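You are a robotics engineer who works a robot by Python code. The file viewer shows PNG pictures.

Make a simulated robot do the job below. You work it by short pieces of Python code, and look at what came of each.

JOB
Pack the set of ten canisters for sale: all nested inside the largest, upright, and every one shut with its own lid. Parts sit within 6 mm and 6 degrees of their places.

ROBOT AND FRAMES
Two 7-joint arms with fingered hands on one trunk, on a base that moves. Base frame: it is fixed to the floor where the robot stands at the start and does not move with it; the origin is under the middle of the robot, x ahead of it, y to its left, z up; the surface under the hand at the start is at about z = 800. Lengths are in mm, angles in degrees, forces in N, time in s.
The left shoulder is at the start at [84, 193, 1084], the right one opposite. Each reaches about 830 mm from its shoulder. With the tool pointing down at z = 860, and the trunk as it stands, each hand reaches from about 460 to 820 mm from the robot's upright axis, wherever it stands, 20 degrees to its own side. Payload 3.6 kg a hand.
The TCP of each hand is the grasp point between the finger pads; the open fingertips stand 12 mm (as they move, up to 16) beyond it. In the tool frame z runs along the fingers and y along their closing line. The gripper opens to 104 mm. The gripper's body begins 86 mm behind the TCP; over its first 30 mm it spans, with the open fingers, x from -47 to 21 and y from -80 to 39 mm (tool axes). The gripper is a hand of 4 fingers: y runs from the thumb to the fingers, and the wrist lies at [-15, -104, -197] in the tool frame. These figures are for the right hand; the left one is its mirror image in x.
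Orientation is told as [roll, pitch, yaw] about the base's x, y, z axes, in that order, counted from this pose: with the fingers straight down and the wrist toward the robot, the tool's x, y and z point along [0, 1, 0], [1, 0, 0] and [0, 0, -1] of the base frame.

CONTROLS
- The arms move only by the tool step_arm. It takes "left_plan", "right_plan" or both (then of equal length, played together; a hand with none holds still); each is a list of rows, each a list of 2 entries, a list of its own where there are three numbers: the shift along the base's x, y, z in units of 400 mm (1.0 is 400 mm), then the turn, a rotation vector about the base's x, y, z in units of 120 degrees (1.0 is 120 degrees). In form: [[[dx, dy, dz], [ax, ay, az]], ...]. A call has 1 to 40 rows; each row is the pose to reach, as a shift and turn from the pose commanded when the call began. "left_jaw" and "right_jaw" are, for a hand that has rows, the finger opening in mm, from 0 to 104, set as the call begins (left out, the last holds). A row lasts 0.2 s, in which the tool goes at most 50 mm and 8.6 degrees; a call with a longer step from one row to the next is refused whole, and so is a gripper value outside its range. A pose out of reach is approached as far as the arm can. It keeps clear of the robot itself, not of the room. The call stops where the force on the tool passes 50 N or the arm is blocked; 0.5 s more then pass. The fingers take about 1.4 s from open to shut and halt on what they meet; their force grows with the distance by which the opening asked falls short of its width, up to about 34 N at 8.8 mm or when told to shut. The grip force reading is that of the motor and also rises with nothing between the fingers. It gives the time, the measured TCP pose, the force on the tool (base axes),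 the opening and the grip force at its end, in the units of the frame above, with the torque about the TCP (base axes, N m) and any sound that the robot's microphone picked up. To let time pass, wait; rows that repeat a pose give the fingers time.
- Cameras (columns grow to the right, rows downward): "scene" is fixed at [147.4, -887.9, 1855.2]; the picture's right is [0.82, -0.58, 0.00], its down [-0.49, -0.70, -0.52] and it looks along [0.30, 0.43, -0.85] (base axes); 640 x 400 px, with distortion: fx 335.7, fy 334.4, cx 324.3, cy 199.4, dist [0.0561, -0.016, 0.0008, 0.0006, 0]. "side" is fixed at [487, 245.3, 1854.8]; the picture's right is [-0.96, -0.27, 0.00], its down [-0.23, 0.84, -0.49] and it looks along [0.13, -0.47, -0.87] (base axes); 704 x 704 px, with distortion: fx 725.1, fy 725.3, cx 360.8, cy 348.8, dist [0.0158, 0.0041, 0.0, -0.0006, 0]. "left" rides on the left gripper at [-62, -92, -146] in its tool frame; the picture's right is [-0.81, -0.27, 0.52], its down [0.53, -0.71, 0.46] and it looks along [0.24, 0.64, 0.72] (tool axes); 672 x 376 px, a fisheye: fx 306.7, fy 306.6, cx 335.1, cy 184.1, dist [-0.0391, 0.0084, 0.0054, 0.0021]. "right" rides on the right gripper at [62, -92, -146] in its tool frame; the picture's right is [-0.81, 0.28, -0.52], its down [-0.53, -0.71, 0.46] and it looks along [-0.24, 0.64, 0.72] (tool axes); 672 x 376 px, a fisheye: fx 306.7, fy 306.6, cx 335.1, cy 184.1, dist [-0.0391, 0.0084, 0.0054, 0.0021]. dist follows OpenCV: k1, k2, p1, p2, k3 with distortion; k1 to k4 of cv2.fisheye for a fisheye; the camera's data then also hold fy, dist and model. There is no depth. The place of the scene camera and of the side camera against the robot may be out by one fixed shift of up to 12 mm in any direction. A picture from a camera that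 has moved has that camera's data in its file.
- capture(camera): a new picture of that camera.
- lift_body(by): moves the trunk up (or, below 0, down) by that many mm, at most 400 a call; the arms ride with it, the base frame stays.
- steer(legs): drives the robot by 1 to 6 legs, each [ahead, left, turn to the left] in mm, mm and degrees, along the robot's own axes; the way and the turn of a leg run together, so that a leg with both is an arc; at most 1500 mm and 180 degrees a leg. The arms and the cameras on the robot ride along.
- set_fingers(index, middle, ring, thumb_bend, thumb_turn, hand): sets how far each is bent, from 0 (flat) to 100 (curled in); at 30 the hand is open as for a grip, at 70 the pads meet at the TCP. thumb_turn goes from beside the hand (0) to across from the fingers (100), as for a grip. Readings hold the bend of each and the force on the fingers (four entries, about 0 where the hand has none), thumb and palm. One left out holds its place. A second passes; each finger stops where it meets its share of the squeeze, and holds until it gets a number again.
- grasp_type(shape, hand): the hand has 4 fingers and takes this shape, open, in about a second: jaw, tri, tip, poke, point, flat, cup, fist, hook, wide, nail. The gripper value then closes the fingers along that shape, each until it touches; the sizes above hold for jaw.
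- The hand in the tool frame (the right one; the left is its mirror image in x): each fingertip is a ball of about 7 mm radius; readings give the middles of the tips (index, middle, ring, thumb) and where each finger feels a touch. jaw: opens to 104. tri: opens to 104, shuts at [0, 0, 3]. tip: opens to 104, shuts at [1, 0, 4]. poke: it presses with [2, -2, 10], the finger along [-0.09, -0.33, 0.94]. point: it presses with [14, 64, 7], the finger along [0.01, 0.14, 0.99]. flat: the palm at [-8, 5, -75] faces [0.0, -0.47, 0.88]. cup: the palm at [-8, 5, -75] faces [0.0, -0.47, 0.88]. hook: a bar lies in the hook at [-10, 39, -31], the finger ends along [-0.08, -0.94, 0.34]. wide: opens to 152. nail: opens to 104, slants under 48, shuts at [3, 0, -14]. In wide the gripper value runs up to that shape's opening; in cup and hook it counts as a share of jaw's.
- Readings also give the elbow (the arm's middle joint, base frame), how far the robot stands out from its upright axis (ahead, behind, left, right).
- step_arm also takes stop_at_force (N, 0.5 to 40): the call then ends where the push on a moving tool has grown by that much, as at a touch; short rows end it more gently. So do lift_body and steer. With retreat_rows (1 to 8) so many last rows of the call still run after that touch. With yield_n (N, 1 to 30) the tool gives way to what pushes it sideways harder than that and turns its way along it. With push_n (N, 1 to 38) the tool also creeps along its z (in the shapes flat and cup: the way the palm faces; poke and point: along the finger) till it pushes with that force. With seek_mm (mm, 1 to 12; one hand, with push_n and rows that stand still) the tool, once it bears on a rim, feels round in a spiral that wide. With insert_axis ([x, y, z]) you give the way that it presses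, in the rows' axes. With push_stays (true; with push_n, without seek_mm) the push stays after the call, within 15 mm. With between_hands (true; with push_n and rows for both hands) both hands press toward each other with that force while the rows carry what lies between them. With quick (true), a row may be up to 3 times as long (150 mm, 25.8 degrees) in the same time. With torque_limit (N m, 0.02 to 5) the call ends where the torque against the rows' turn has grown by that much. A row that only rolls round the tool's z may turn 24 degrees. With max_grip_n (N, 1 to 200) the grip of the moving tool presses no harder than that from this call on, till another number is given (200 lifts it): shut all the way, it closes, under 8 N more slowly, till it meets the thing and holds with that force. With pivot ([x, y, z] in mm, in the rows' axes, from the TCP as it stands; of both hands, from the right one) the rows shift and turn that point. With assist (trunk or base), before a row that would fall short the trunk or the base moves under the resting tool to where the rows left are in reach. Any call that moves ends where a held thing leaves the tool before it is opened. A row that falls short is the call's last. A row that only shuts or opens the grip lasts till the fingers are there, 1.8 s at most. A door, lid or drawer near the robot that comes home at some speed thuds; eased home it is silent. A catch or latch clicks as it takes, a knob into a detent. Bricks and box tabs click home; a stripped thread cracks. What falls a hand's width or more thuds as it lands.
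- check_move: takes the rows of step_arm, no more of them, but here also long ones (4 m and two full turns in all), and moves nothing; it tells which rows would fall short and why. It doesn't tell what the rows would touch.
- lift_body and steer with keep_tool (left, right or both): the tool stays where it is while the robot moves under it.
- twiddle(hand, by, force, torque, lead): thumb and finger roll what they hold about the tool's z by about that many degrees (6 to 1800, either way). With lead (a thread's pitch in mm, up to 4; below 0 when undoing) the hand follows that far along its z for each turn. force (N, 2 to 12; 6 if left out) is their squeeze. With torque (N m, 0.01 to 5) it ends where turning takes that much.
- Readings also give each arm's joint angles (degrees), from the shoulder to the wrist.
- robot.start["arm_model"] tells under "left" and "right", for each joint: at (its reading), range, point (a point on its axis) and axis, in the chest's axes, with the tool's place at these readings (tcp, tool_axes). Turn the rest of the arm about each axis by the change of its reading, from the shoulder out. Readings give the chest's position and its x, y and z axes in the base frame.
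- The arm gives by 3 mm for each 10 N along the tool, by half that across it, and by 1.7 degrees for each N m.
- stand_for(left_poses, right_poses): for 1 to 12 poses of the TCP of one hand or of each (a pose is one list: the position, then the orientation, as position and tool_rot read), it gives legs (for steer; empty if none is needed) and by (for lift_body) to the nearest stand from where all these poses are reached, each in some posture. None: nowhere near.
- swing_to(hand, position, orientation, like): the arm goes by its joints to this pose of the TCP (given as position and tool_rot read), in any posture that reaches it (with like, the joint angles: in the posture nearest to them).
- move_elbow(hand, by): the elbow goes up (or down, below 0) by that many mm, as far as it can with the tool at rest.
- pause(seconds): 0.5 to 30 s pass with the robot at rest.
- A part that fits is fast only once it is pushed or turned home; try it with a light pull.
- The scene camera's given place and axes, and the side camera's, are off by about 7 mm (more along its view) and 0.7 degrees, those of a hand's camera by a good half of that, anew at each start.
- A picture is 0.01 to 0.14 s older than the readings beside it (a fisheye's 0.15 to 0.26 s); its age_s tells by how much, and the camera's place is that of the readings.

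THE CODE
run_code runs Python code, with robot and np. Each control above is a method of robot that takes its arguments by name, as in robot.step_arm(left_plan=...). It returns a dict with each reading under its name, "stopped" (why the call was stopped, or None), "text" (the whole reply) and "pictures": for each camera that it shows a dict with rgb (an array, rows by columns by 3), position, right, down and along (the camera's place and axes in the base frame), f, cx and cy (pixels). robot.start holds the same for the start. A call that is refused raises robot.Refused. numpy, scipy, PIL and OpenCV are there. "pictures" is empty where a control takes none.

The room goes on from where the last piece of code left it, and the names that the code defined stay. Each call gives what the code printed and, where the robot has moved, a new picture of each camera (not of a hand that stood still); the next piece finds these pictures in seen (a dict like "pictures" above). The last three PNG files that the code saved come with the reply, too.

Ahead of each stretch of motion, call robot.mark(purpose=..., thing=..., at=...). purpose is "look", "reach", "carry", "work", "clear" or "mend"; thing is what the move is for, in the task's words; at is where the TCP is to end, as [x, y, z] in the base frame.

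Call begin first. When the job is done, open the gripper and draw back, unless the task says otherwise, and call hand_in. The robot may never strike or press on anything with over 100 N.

Request:
begin()

```text
The code runs in /workdir/runs/start0.
time: 0.0
left_position: [522.8, -37.1, 1138.8]
left_tool_rot: [0.0, 0.0, -0.1]
left_force: [-0.9, -0.6, -0.1]
left_torque: [0.0, -0.03, 0.0]
left_width: 104.0
left_grasp_force: 0.0
left_shape: jaw
left_bend: [30.0, 30.0, 30.0, 30.0, 97.0]
left_finger forces: [0.1, 0.0, 0.0, 0.1, 0.0, 0.0]
left_fingertips: [[-6.4, 58.1, 2.5], [11.0, 59.0, 3.9], [27.6, 59.9, -0.1], [0.9, -59.1, 1.6]]
left_joint angles: [136.9, 8.4, -58.2, 88.8, 63.4, -115.2, 67.7]
left_elbow: [383.7, 211.5, 1173.9]
right_position: [308.0, -410.7, 1146.2]
right_tool_rot: [0.0, 0.0, 0.0]
right_force: [-0.3, 0.8, 0.1]
right_torque: [-0.01, -0.04, -0.02]
right_width: 103.5
right_grasp_force: 0.1
right_shape: jaw
right_bend: [30.0, 30.0, 30.0, 30.0, 97.0]
right_finger forces: [0.0, 0.0, 0.0, 0.0, 0.0, 0.1]
right_fingertips: [[6.0, 57.5, 3.1], [-11.0, 58.9, 3.7], [-27.4, 59.0, -0.5], [0.0, -58.9, 2.3]]
right_joint angles: [-1.2, 85.9, 99.3, 116.1, 101.7, -115.2, 24.5]
right_elbow: [86.4, -506.6, 1088.8]
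trunk travel left (down, up): [-315.0, 221.0]
robot x, y, heading: [-0.3, 2.6, 0.0]
stands out: [598.0, 281.0, 283.0, 567.0]
chest position: [67.5, 0.1, 1095.5]
chest axes: [[0.8338, 0.0, -0.5521], [0.0, 1.0, 0.0], [0.5521, 0.0, 0.8338]]
at 0 s; pictures: scene, right, left, side
```

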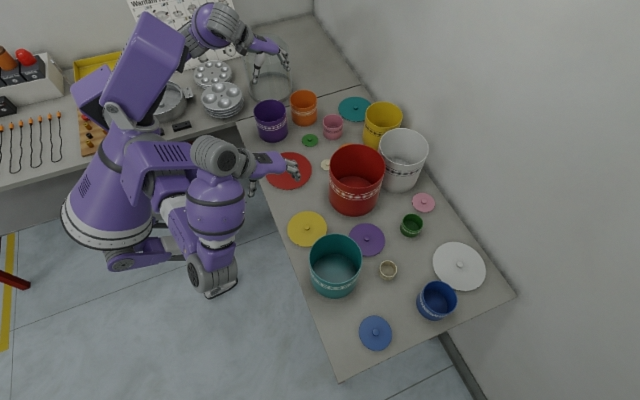

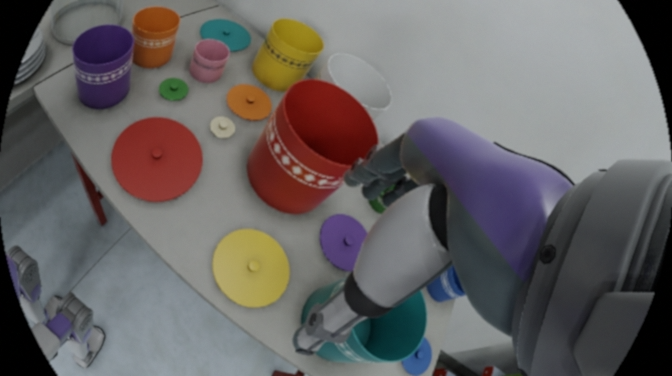

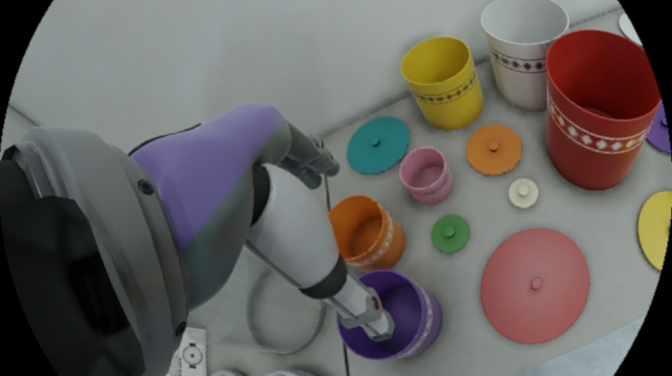

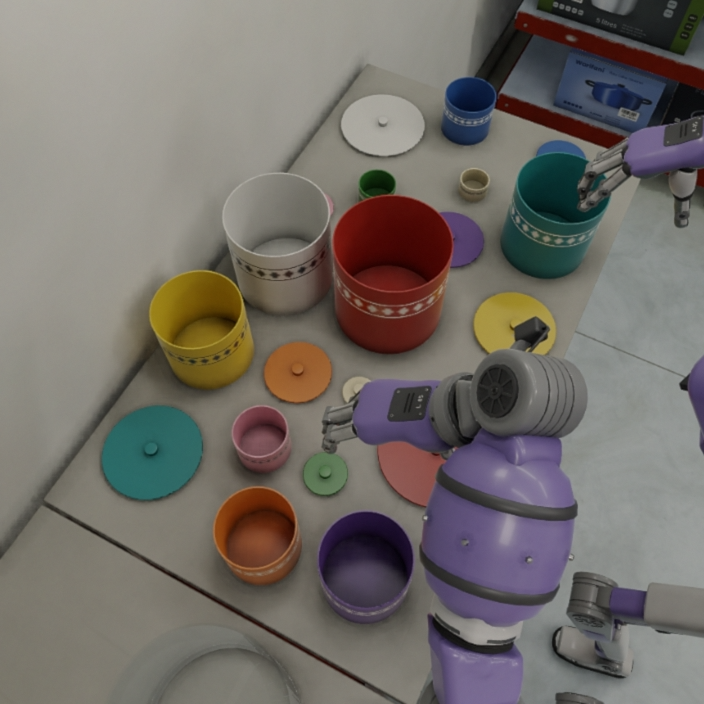

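```python
import cv2, os
from PIL import Image
print(robot.start.keys())
P=robot.start['pictures']
for k,v in P.items():
    print(k,{a:(b if a!='rgb' else b.shape) for a,b in v.items()})
print(robot.start['arm_model'])
def save(img,name,s=1,box=None):
    im=Image.fromarray(img)
    if box: im=im.crop(box)
    im=im.resize((int(im.width*s),int(im.height*s)),Image.LANCZOS); im.save(name)
save(P['scene']['rgb'],'scene0.png',4,(220,60,540,400))
save(P['side']['rgb'],'side0.png',2)
print(os.getcwd())
```

```text
dict_keys(['stopped', 'text', 'time', 'left_position', 'left_tool_rot', 'left_force', 'left_torque', 'left_width', 'left_grasp_force', 'left_shape', 'left_bend', 'left_finger forces', 'left_fingertips', 'left_joint angles', 'left_elbow', 'right_position', 'right_tool_rot', 'right_force', 'right_torque', 'right_width', 'right_grasp_force', 'right_shape', 'right_bend', 'right_finger forces', 'right_fingertips', 'right_joint angles', 'right_elbow', 'trunk travel left (down, up)', 'robot x, y, heading', 'stands out', 'chest position', 'chest axes', 'pictures', 'arm_model'])
scene {'position': array([ 147.4, -887.9, 1855.2]), 'right': array([ 0.8162, -0.5778,  0.    ]), 'down': array([-0.4932, -0.6968, -0.5208]), 'along': array([ 0.3009,  0.4251, -0.8537]), 'f': 335.7, 'cx': 324.3, 'cy': 199.4, 'fy': 334.4, 'dist': array([ 0.0561, -0.016 ,  0.0008,  0.0006,  0.    ]), 'model': 'radial', 'age_s': 0.016, 'rgb': (400, 640, 3)}
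right {'position': array([ 215.1, -347.3, 1292.4]), 'right': array([ 0.2761, -0.8102,  0.517 ]), 'down': array([-0.7128, -0.5335, -0.4554]), 'along': array([ 0.6448, -0.2429, -0.7248]), 'f': 306.7, 'cx': 335.1, 'cy': 184.1, 'fy': 306.6, 'dist': array([-0.0391,  0.0084,  0.0054,  0.0021]), 'model': 'fisheye', 'age_s': 0.217, 'rgb': (376, 672, 3)}
left {'position': array([ 431.1,  -99.2, 1283.7]), 'right': array([-0.2746, -0.8107, -0.517 ]), 'down': array([-0.7134,  0.5323, -0.4558]), 'along': array([ 0.6448,  0.2437, -0.7245]), 'f': 306.7, 'cx': 335.1, 'cy': 184.1, 'fy': 306.6, 'dist': array([-0.0391,  0.0084,  0.0054,  0.0021]), 'model': 'fisheye', 'age_s': 0.165, 'rgb': (376, 672, 3)}
side {'position': array([ 487. ,  245.3, 1854.8]), 'right': array([-0.9641, -0.2656,  0.    ]), 'down': array([-0.2322,  0.8428, -0.4855]), 'along': array([ 0.129 , -0.468 , -0.8743]), 'f': 725.1, 'cx': 360.8, 'cy': 348.8, 'fy': 725.3, 'dist': array([ 0.0158,  0.0041,  0.    , -0.0006,  0.    ]), 'model': 'radial', 'age_s': 0.022, 'rgb': (704, 704, 3)}
{'left': {'at': [136.95, 8.36, -58.18, 88.77, 63.41, -115.17, 67.7], 'range': [[-66.0, 170.0], [-23.0, 147.0], [-147.0, 147.0], [2.0, 144.0], [-164.0, 164.0], [-115.0, 115.0], [-172.0, 172.0]], 'point': [[20.0, 124.6, 0.0], [20.0, 192.6, 0.0], [83.2, 206.2, 67.7], [222.0, 213.5, 238.7], [215.4, 141.1, 302.4], [159.4, -22.9, 393.6], [211.2, -22.9, 375.3]], 'axis': [[0.0, -1.0, 0.0], [-0.7307, 0.0, 0.6827], [-0.6754, -0.1454, -0.723], [0.6732, -0.5217, -0.524], [0.2863, 0.8373, -0.4657], [-0.3082, -0.3797, -0.8722], [-0.9428, -0.0001, 0.3332]], 'slides': [False, False, False, False, False, False, False], 'tcp': [355.4, -37.9, 286.9], 'tool_axes': [[-0.0002, 1.0, -0.0003], [0.8336, 0.0003, 0.5524], [0.5524, -0.0001, -0.8336]]}, 'right': {'at':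 [-1.17, 85.91, 99.3, 116.14, 101.72, -115.17, 24.54], 'range': [[-66.0, 170.0], [-23.0, 147.0], [-147.0, 147.0], [2.0, 144.0], [-164.0, 164.0], [-115.0, 115.0], [-172.0, 172.0]], 'point': [[20.0, -124.6, 0.0], [20.0, -192.6, 0.0], [19.9, -286.0, -6.7], [15.4, -505.9, 6.6], [1.9, -498.2, 102.0], [-22.8, -424.5, 281.7], [29.0, -424.5, 263.4]], 'axis': [[0.0, -1.0, 0.0], [-0.9998, 0.0, 0.0204], [-0.0015, -0.9975, -0.0713], [-0.9899, 0.0115, -0.1411], [-0.1264, 0.3763, 0.9178], [0.1388, -0.9094, 0.392], [0.9427, 0.0001, -0.3335]], 'slides': [False, False, False, False, False, False, False], 'tcp': [173.1, -409.5, 174.9], 'tool_axes': [[-0.0003, 1.0, -0.0005], [0.8337, 0.0005, 0.5522], [0.5522, -0.0002, -0.8337]]}}
/workdir/runs/start0
at 0 s; pictures: scene0.png, side0.png
```

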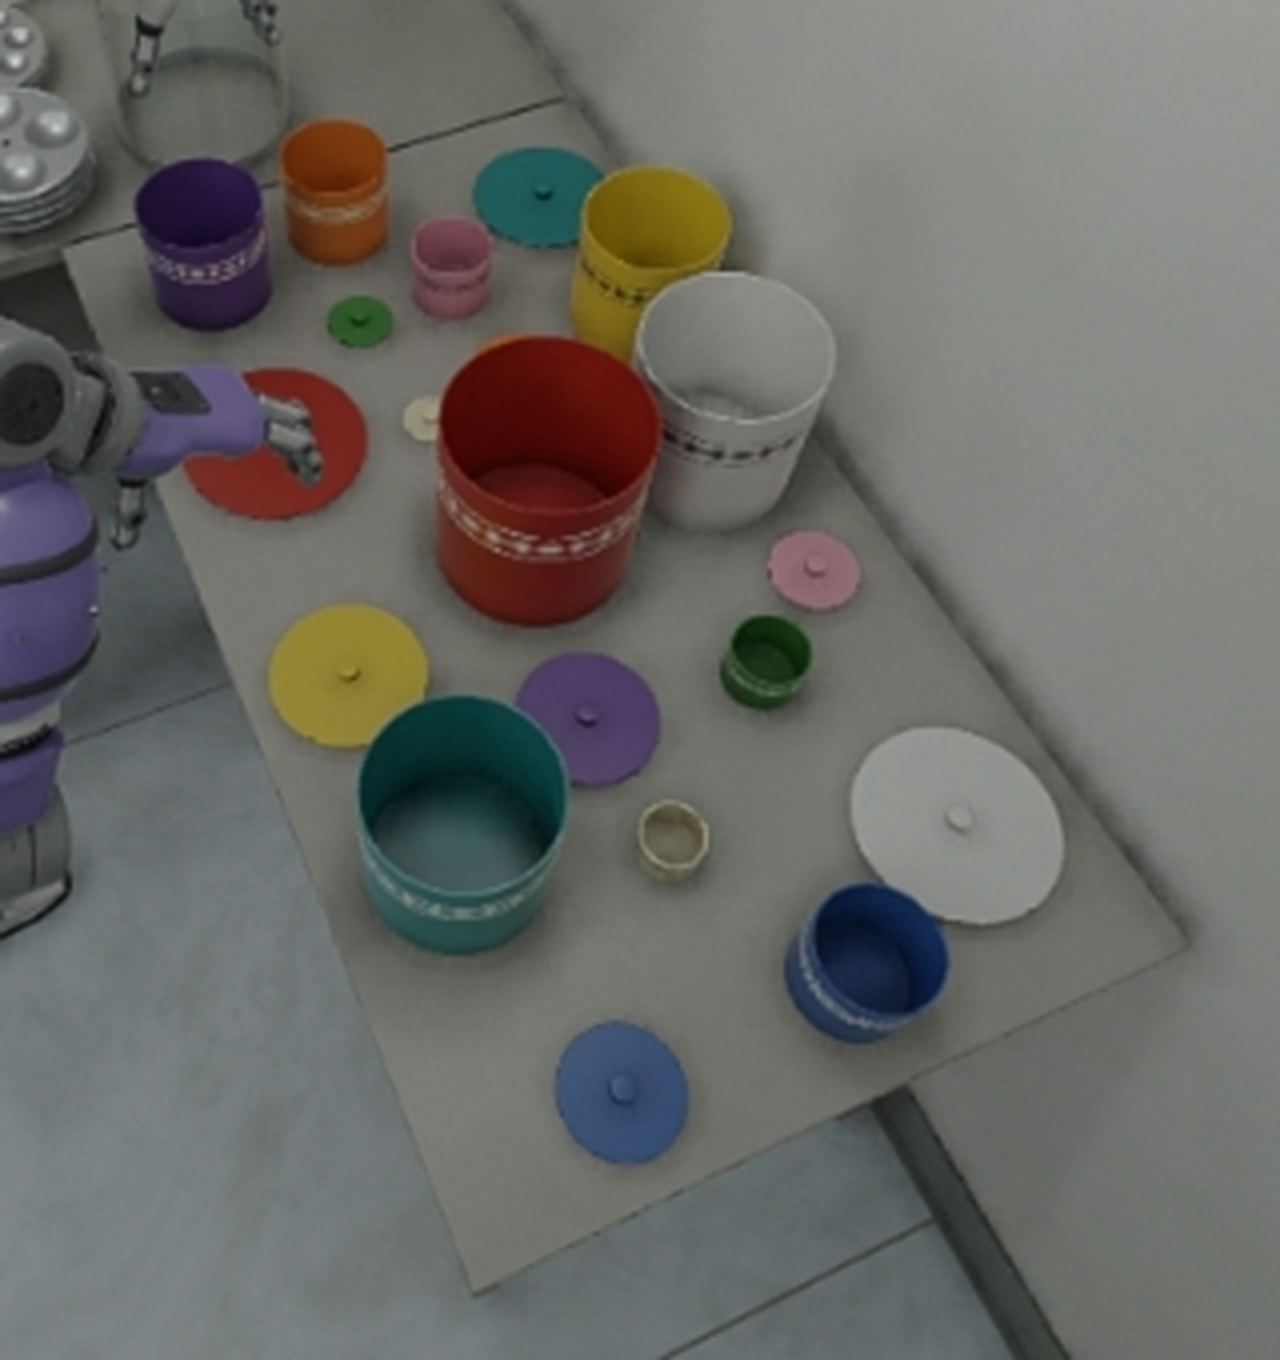

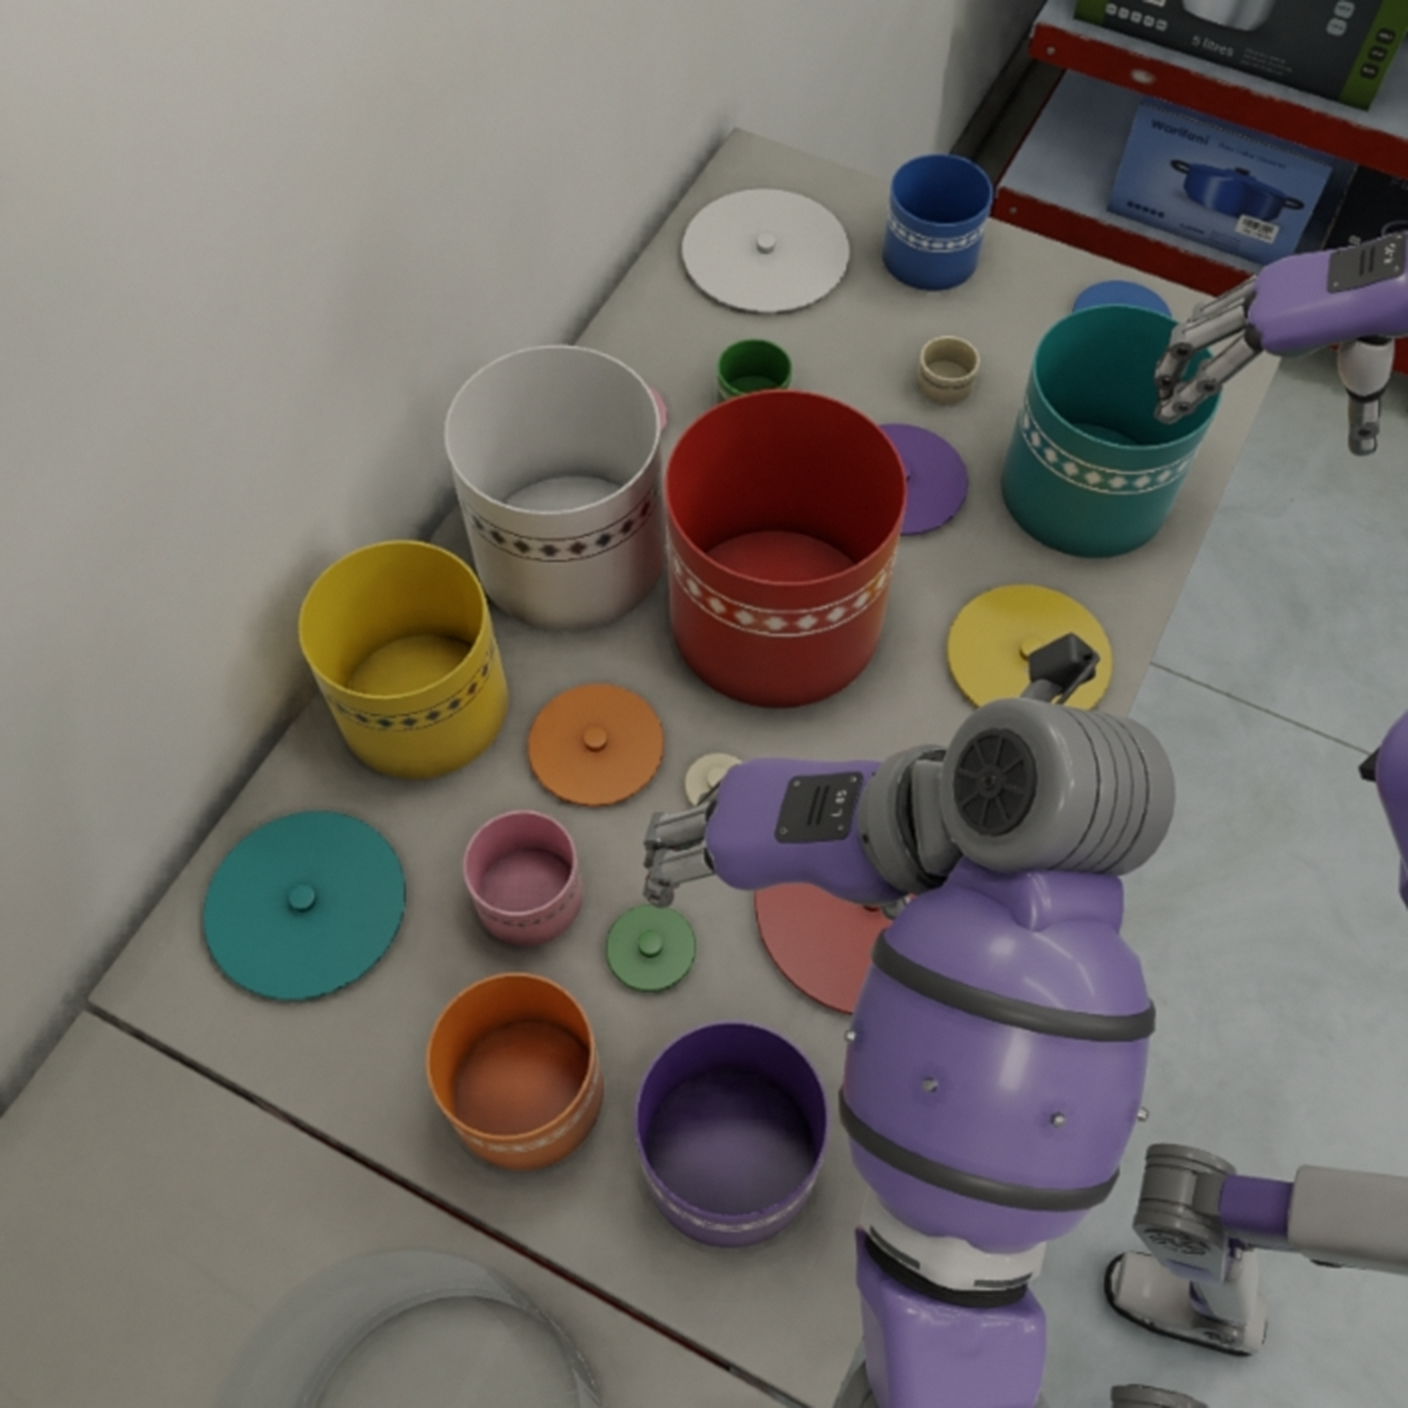

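```python
from scipy.spatial.transform import Rotation as Rot
from scipy.optimize import least_squares
np.set_printoptions(precision=1,suppress=True,linewidth=160)
def Rm(c):
    R=np.array([c['right'],c['down'],c['along']],float)
    u,s,vt=np.linalg.svd(R); return u@vt
def proj(c,X):
    X=np.atleast_2d(np.asarray(X,float)); p=(X-c['position'])@Rm(c).T
    d=c['dist']
    if c['model']=='fisheye':
        r=np.hypot(p[:,0],p[:,1]); th=np.arctan2(r,p[:,2])
        td=th*(1+d[0]*th**2+d[1]*th**4+d[2]*th**6+d[3]*th**8)
        x=p[:,0]/np.maximum(r,1e-9)*td; y=p[:,1]/np.maximum(r,1e-9)*td
    else:
        a=p[:,0]/p[:,2]; b=p[:,1]/p[:,2]; r2=a*a+b*b; k=1+d[0]*r2+d[1]*r2**2+d[4]*r2**3
        x=a*k+2*d[2]*a*b+d[3]*(r2+2*a*a); y=b*k+d[2]*(r2+2*b*b)+2*d[3]*a*b
    return np.c_[c['f']*x+c['cx'],c['fy']*y+c['cy']]
def ray(c,uv):
    uv=np.atleast_2d(np.asarray(uv,float)); K=np.array([[c['f'],0,c['cx']],[0,c['fy'],c['cy']],[0,0,1]])
    if c['model']=='fisheye': n=cv2.fisheye.undistortPoints(uv[:,None,:].copy(),K,np.array(c['dist']))[:,0]
    else: n=cv2.undistortPoints(uv[:,None,:].copy(),K,np.array(c['dist']))[:,0]
    v=np.c_[n,np.ones(len(n))]@Rm(c); return v/np.linalg.norm(v,axis=1)[:,None]
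def onz(c,uv,z):
    v=ray(c,uv); return c['position']+v*((z-c['position'][2])/v[:,2])[:,None]
def tri(obs):
    A=np.zeros((3,3));b=np.zeros(3)
    for c,uv in obs:
        v=ray(c,uv)[0];M=np.eye(3)-np.outer(v,v);A+=M;b+=M@c['position']
    X=np.linalg.solve(A,b); return X,[np.round(proj(c,X)[0]-uv,1) for c,uv in obs]
sc=lambda u,v:np.array([220+u/4-.5,60+v/4-.5]); sd=lambda u,v:np.array([u/2-.5,v/2-.5])
kn={'teal':((543,190),(302,897)),'green':((359,318),(651,943)),'white':((959,817),(766,241)),'yellow':((348,671),(1033,646)),'cream':((430,416),(717,775))}
for k,(a,b) in kn.items(): print(k,tri([(P['scene'],sc(*a)),(P['side'],sd(*b))]))
print('corner',tri([(P['scene'],sc(1190,945)),(P['side'],sd(736,127))]))
print('corner',tri([(P['scene'],sc(566,98)),(P['side'],sd(88,1003))]))
for uv in [(1190,945),(566,98),(476,1295),(63,248)]: print(onz(P['scene'],sc(*uv),800))
save(P['left']['rgb'],'l0.png',2.5);save(P['right']['rgb'],'r0.png',2.5)
```

```text
teal (array([901.5, -59.8, 812.2]), [array([ 0.5, -0.3]), array([1.4, 1. ])])
green (array([635.1, -95.7, 811.1]), [array([ 0.5, -0.2]), array([1.1, 0.8])])
white (array([ 732.5, -820.2,  815.2]), [array([ 1.3, -0.6]), array([1.7, 1.5])])
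yellow (array([ 401. , -427.6,  815.6]), [array([ 0.7, -0.3]), array([1.4, 0.8])])
cream (array([ 622.3, -242. ,  813.8]), [array([ 1. , -0.4]), array([2.2, 1.5])])
corner (array([ 809.1, -990.9,  797.5]), [array([ 1.6, -0.7]), array([1.7, 1.7])])
corner (array([1026.4,   55.1,  797.1]), [array([ 0.5, -0.3]), array([1.5, 1.1])])
[[ 801.9 -989.3  800. ]]
[[1020.6   52.   800. ]]
[[ 210.6 -865.4  800. ]]
[[435.1 175.7 800. ]]
at 0 s; pictures: l0.png, r0.png
```

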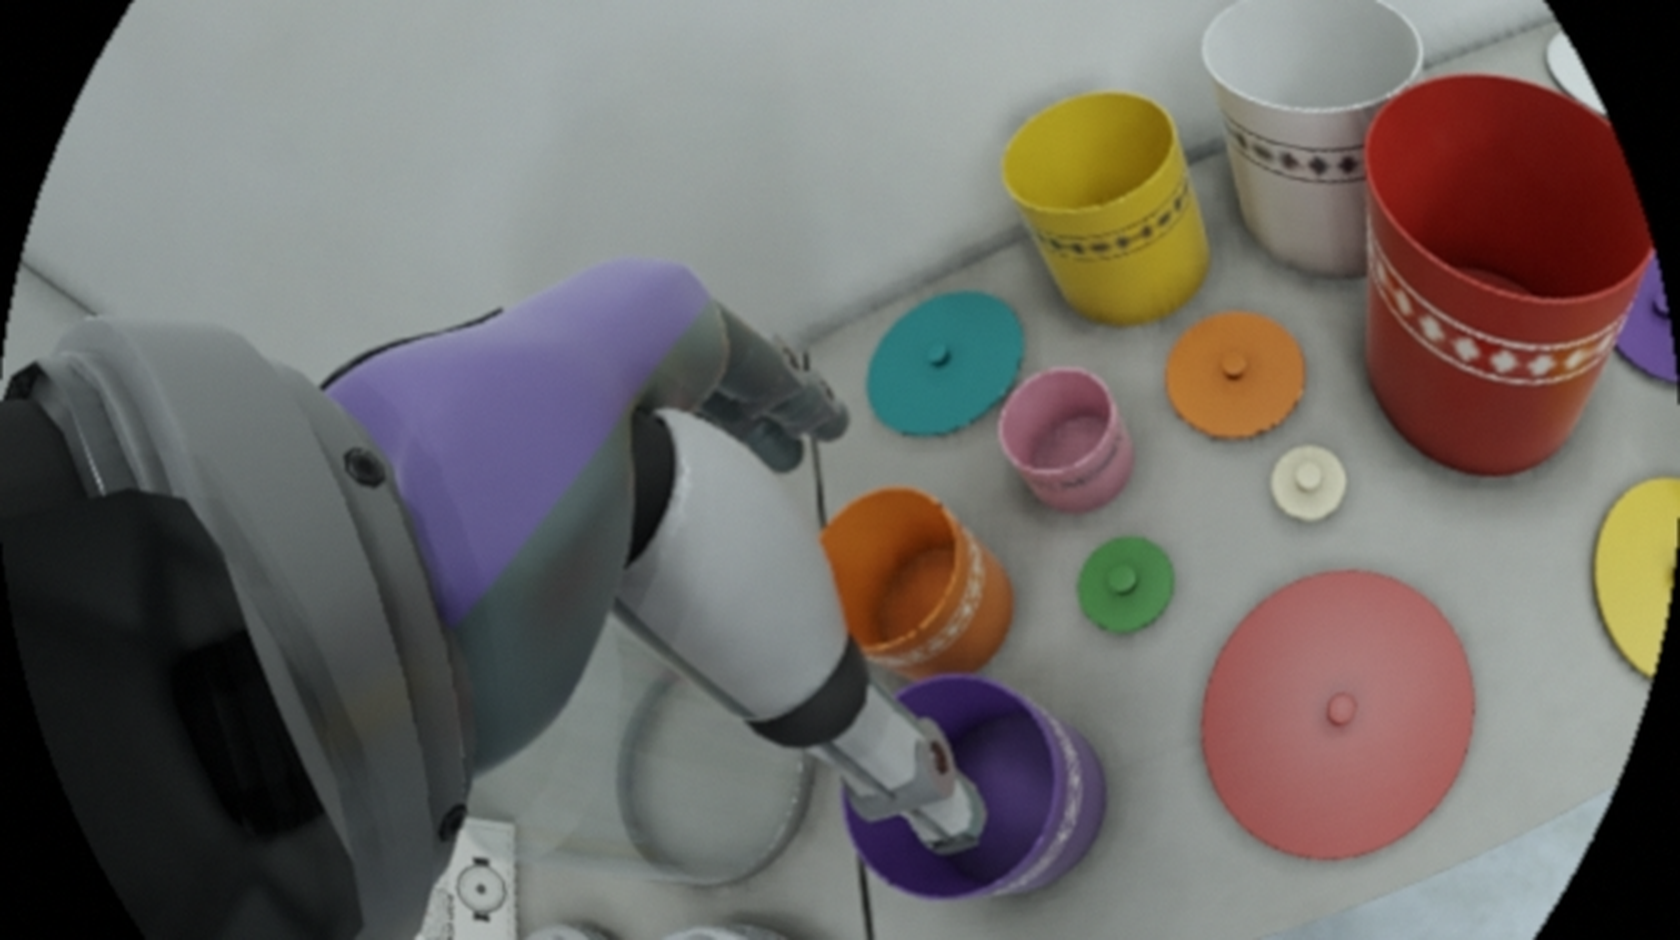

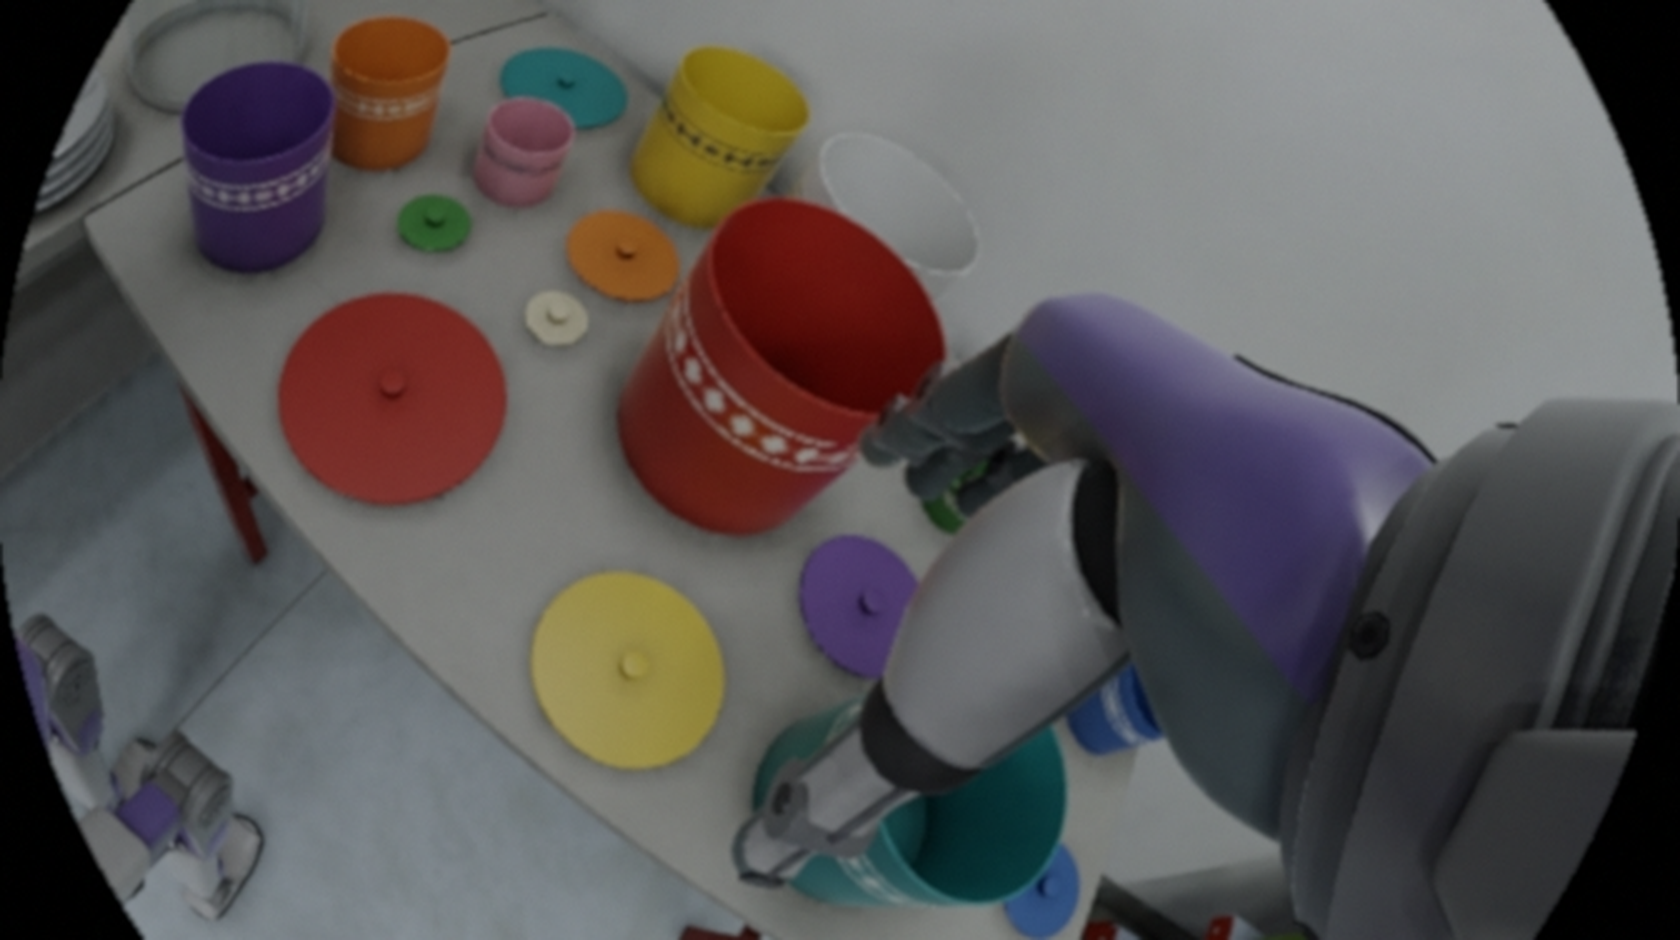

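```python
rim0={'red':((550,424),(786,487),120),'white':((736,347),(553,429),107),'teal':((463,793),(1122,372),94),'yellow':((656,218),(394,622),94),
'purple':((200,202),(731,1115),95),'orange':((334,157),(513,1057),85),'blue':((881,950),(940,190),51),'pink':((452,244),(521,863),57),'green':((770,647),(754,362),37),'cream':((674,834),(950,356),29)}
C={}
for k,(a,b,w) in rim0.items():
    X,e=tri([(P['scene'],sc(*a)),(P['side'],sd(*b))]); d=(X-P['side']['position'])@P['side']['along']
    C[k]=[X[0],X[1],X[2],w/2*d/725]; print(k,np.array(C[k]))
lid0={'red':('scene',sc(272,443),93/4),'white':('side',sd(766,250),84/2),'teal':('side',sd(305,904),99/2),'yellow':('side',sd(1029,653),82/2),'purple':('scene',sc(588,719),72/4),'orange':('side',sd(596,745),68/2),'blue':('scene',sc(622,1092),67/4),'pink':('scene',sc(814,571),45/4),'green':('side',sd(651,947),44/2),'cream':('side',sd(717,782),32/2)}
L={}
for k,(cn,uv,w) in lid0.items():
    c=P[cn];X=onz(c,uv,805)[0]; d=(X-c['position'])@c['along']; L[k]=[X[0],X[1],805,w*d/c['f']]; print('lid',k,np.array(L[k]))
```

```text
red [ 617.4 -408.9  982.    89.9]
white [ 808.  -426.7  965.4   83.6]
teal [ 383.4 -616.   950.6   76.5]
yellow [ 877.3 -246.5  931.6   70.5]
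purple [539.6  34.7 918.7  60.5]
orange [690.8  31.6 898.5  56.4]
blue [ 574.7 -861.9  880.8   48.6]
pink [ 737.9 -111.2  867.6   41.8]
green [ 694.8 -630.   855.1   33.4]
cream [ 527.6 -704.   834.9   26.8]
lid red [ 478.  -174.5  805.    90. ]
lid white [ 736.  -821.7  805.    83.9]
lid teal [902.5 -58.2 805.   76. ]
lid yellow [ 404.7 -427.6  805.    69.1]
lid purple [ 542.7 -578.5  805.    61.5]
lid orange [ 729.7 -247.8  805.    55.3]
lid blue [ 374.1 -824.1  805.    49.5]
lid pink [ 802.8 -581.6  805.    41. ]
lid green [637.  -95.4 805.   33.3]
lid cream [ 625.9 -241.7  805.    25.7]
at 0 s; pictures: none, as the robot has not moved
```

```python
from scipy.ndimage import map_coordinates, gaussian_filter
order=['cream','green','pink','blue','orange','purple','yellow','teal','white','red']
def adj(c,p):
    # p: shift (mm) and rotvec (deg) in the camera's own axes
    R=Rm(c); c2=dict(c); c2['position']=c['position']+np.asarray(p[:3])@R
    R2=Rot.from_rotvec(np.radians(p[3:6])).as_matrix().T@R
    c2['right'],c2['down'],c2['along']=R2; return c2
def circ(x,y,z,r,a): return np.c_[x+r*np.cos(a),y+r*np.sin(a),np.full(len(a),z)]
def overlay(c,circles,name,s=3,box=None,pts=None,gamma=1.0):
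    im=c['rgb']
    if gamma!=1: im=(255*(im/255.)**gamma).astype(np.uint8)
    if box is None: box=(0,0,im.shape[1],im.shape[0])
    box=[int(b) for b in box]
    im=np.array(Image.fromarray(im).crop(box).resize((int((box[2]-box[0])*s),int((box[3]-box[1])*s)),Image.BICUBIC))
    a=np.linspace(0,2*np.pi,60,endpoint=False)
    for q in circles:
        uv=(proj(c,circ(*q[:4],a))+.5-box[:2])*s-.5
        for u in uv: cv2.circle(im,(int(round(u[0])),int(round(u[1]))),1,(0,255,255) if len(q)<5 else q[4],-1)
    if pts is not None:
        for u in (np.atleast_2d(pts)+.5-box[:2])*s-.5: cv2.circle(im,(int(round(u[0])),int(round(u[1]))),2,(255,0,255),-1)
    if name: Image.fromarray(im).save(name)
    return im
# point-based first pass
l_=lambda u,v:np.array([u/2.5-.5,v/2.5-.5])
K={'teal':{'scene':sc(543,190),'side':sd(302,897),'left':l_(938,352),'right':l_(566,80)},
'green':{'scene':sc(359,318),'side':sd(651,943),'left':l_(1122,578),'right':l_(434,217)},
'white':{'scene':sc(959,817),'side':sd(766,241)},
'yellow':{'scene':sc(348,671),'side':sd(1033,646),'right':l_(634,665)},
'cream':{'scene':sc(430,416),'side':sd(717,775),'left':l_(1309,475),'right':l_(558,312)},
'orange':{'side':sd(596,738),'left':l_(1235,363),'right':l_(627,247)},
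'red':{'left':l_(1342,708),'right':l_(392,380)},
'purple':{'scene':sc(587,713),'right':l_(872,600)},
'blue':{'scene':sc(623,1087),'right':l_(1051,885)},
'pink':{'scene':sc(816,565)}}
cams=['scene','side','left','right']
def unpack(x):
    cc={n:adj(P[n],x[6*i:6*i+6]) for i,n in enumerate(cams)}
    return cc,x[24],x[25:].reshape(-1,2)
def res(x):
    cc,z,xy=unpack(x); r=[]
    for i,k in enumerate(order):
        for n,uv in K[k].items(): r+=list((proj(cc[n],[*xy[i],z])[0]-uv)/0.4)
    for i,n in enumerate(cams):
        s=[6,6,8,.5,.5,.5] if i<2 else [2.5,2.5,3,.3,.3,.3]
        r+=list(x[6*i:6*i+6]/s)
    r.append((z-814)/3)
    return np.array(r)
x0=np.r_[np.zeros(24),814,np.ravel([L[k][:2] for k in order])]
s=least_squares(res,x0); print(np.round(s.x[:24].reshape(4,6),2).tolist(),s.x[24],s.cost); print(s.x[25:].reshape(-1,2))
cc,zk,xy=unpack(s.x); camp={n:s.x[6*i:6*i+6] for i,n in enumerate(cams)}
for i,k in enumerate(order):
    L[k]=[xy[i][0],xy[i][1],805,27+7*i]
    a,b,w=rim0[k]; X,e=tri([(cc['scene'],sc(*a)),(cc['side'],sd(*b))]); C[k]=[*X,27+7*i]; print(k,np.array(C[k]),e)
allc=lambda:[C[k] for k in order]+[L[k] for k in order]+[[C[k][0],C[k][1],800,C[k][3],(255,255,0)] for k in order]
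overlay(cc['side'],allc(),'o1.png',2.3,(80,50,660,650));overlay(cc['left'],allc(),'o2.png',3.5,(300,0,672,376));overlay(cc['right'],allc(),'o3.png',3,(40,0,500,376));
```

```text
[[-0.43, 0.89, -3.3, 0.02, -0.18, 0.12], [3.35, 3.24, 2.94, -0.12, 0.24, 0.2], [-0.45, 0.44, -1.17, 0.01, -0.07, -0.09], [0.8, -0.97, 1.54, 0.18, -0.03, 0.33]] 813.467058975373 12.935140562928755
[[ 616.2 -238.9]
 [ 628.4  -93.3]
 [ 799.5 -579.4]
 [ 370.5 -821.6]
 [ 720.4 -246.9]
 [ 538.7 -575. ]
 [ 394.4 -424.2]
 [ 893.7  -58.8]
 [ 724.2 -818. ]
 [ 476.6 -172.8]]
cream [ 520.4 -701.5  832.3   27. ] [array([-0.1,  0.1]), array([-0.2, -0.2])]
green [ 687.4 -627.9  853.4   34. ] [array([ 0.2, -0.1]), array([0.3, 0.3])]
pink [ 731.3 -109.3  868.7   41. ] [array([-0.5,  0.3]), array([-1.3, -1. ])]
blue [ 567.  -860.1  877.9   48. ] [array([-0.3,  0.1]), array([-0.3, -0.3])]
orange [684.6  33.2 900.6  55. ] [array([-0.8,  0.3]), array([-2.1, -1.5])]
purple [534.1  37.2 920.6  62. ] [array([-0.5,  0.2]), array([-1.3, -0.9])]
yellow [ 870.1 -245.2  931.8   69. ] [array([-0.7,  0.4]), array([-1.5, -1.2])]
teal [ 376.9 -613.1  947.7   76. ] [array([ 0.4, -0.1]), array([0.6, 0.3])]
white [ 801.  -425.1  964.6   83. ] [array([-0.5,  0.3]), array([-1. , -0.9])]
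red [ 611.1 -406.4  980.9   90. ] [array([-0.8,  0.4]), array([-1.5, -1.1])]
at 0 s; pictures: o1.png, o2.png, o3.png
```

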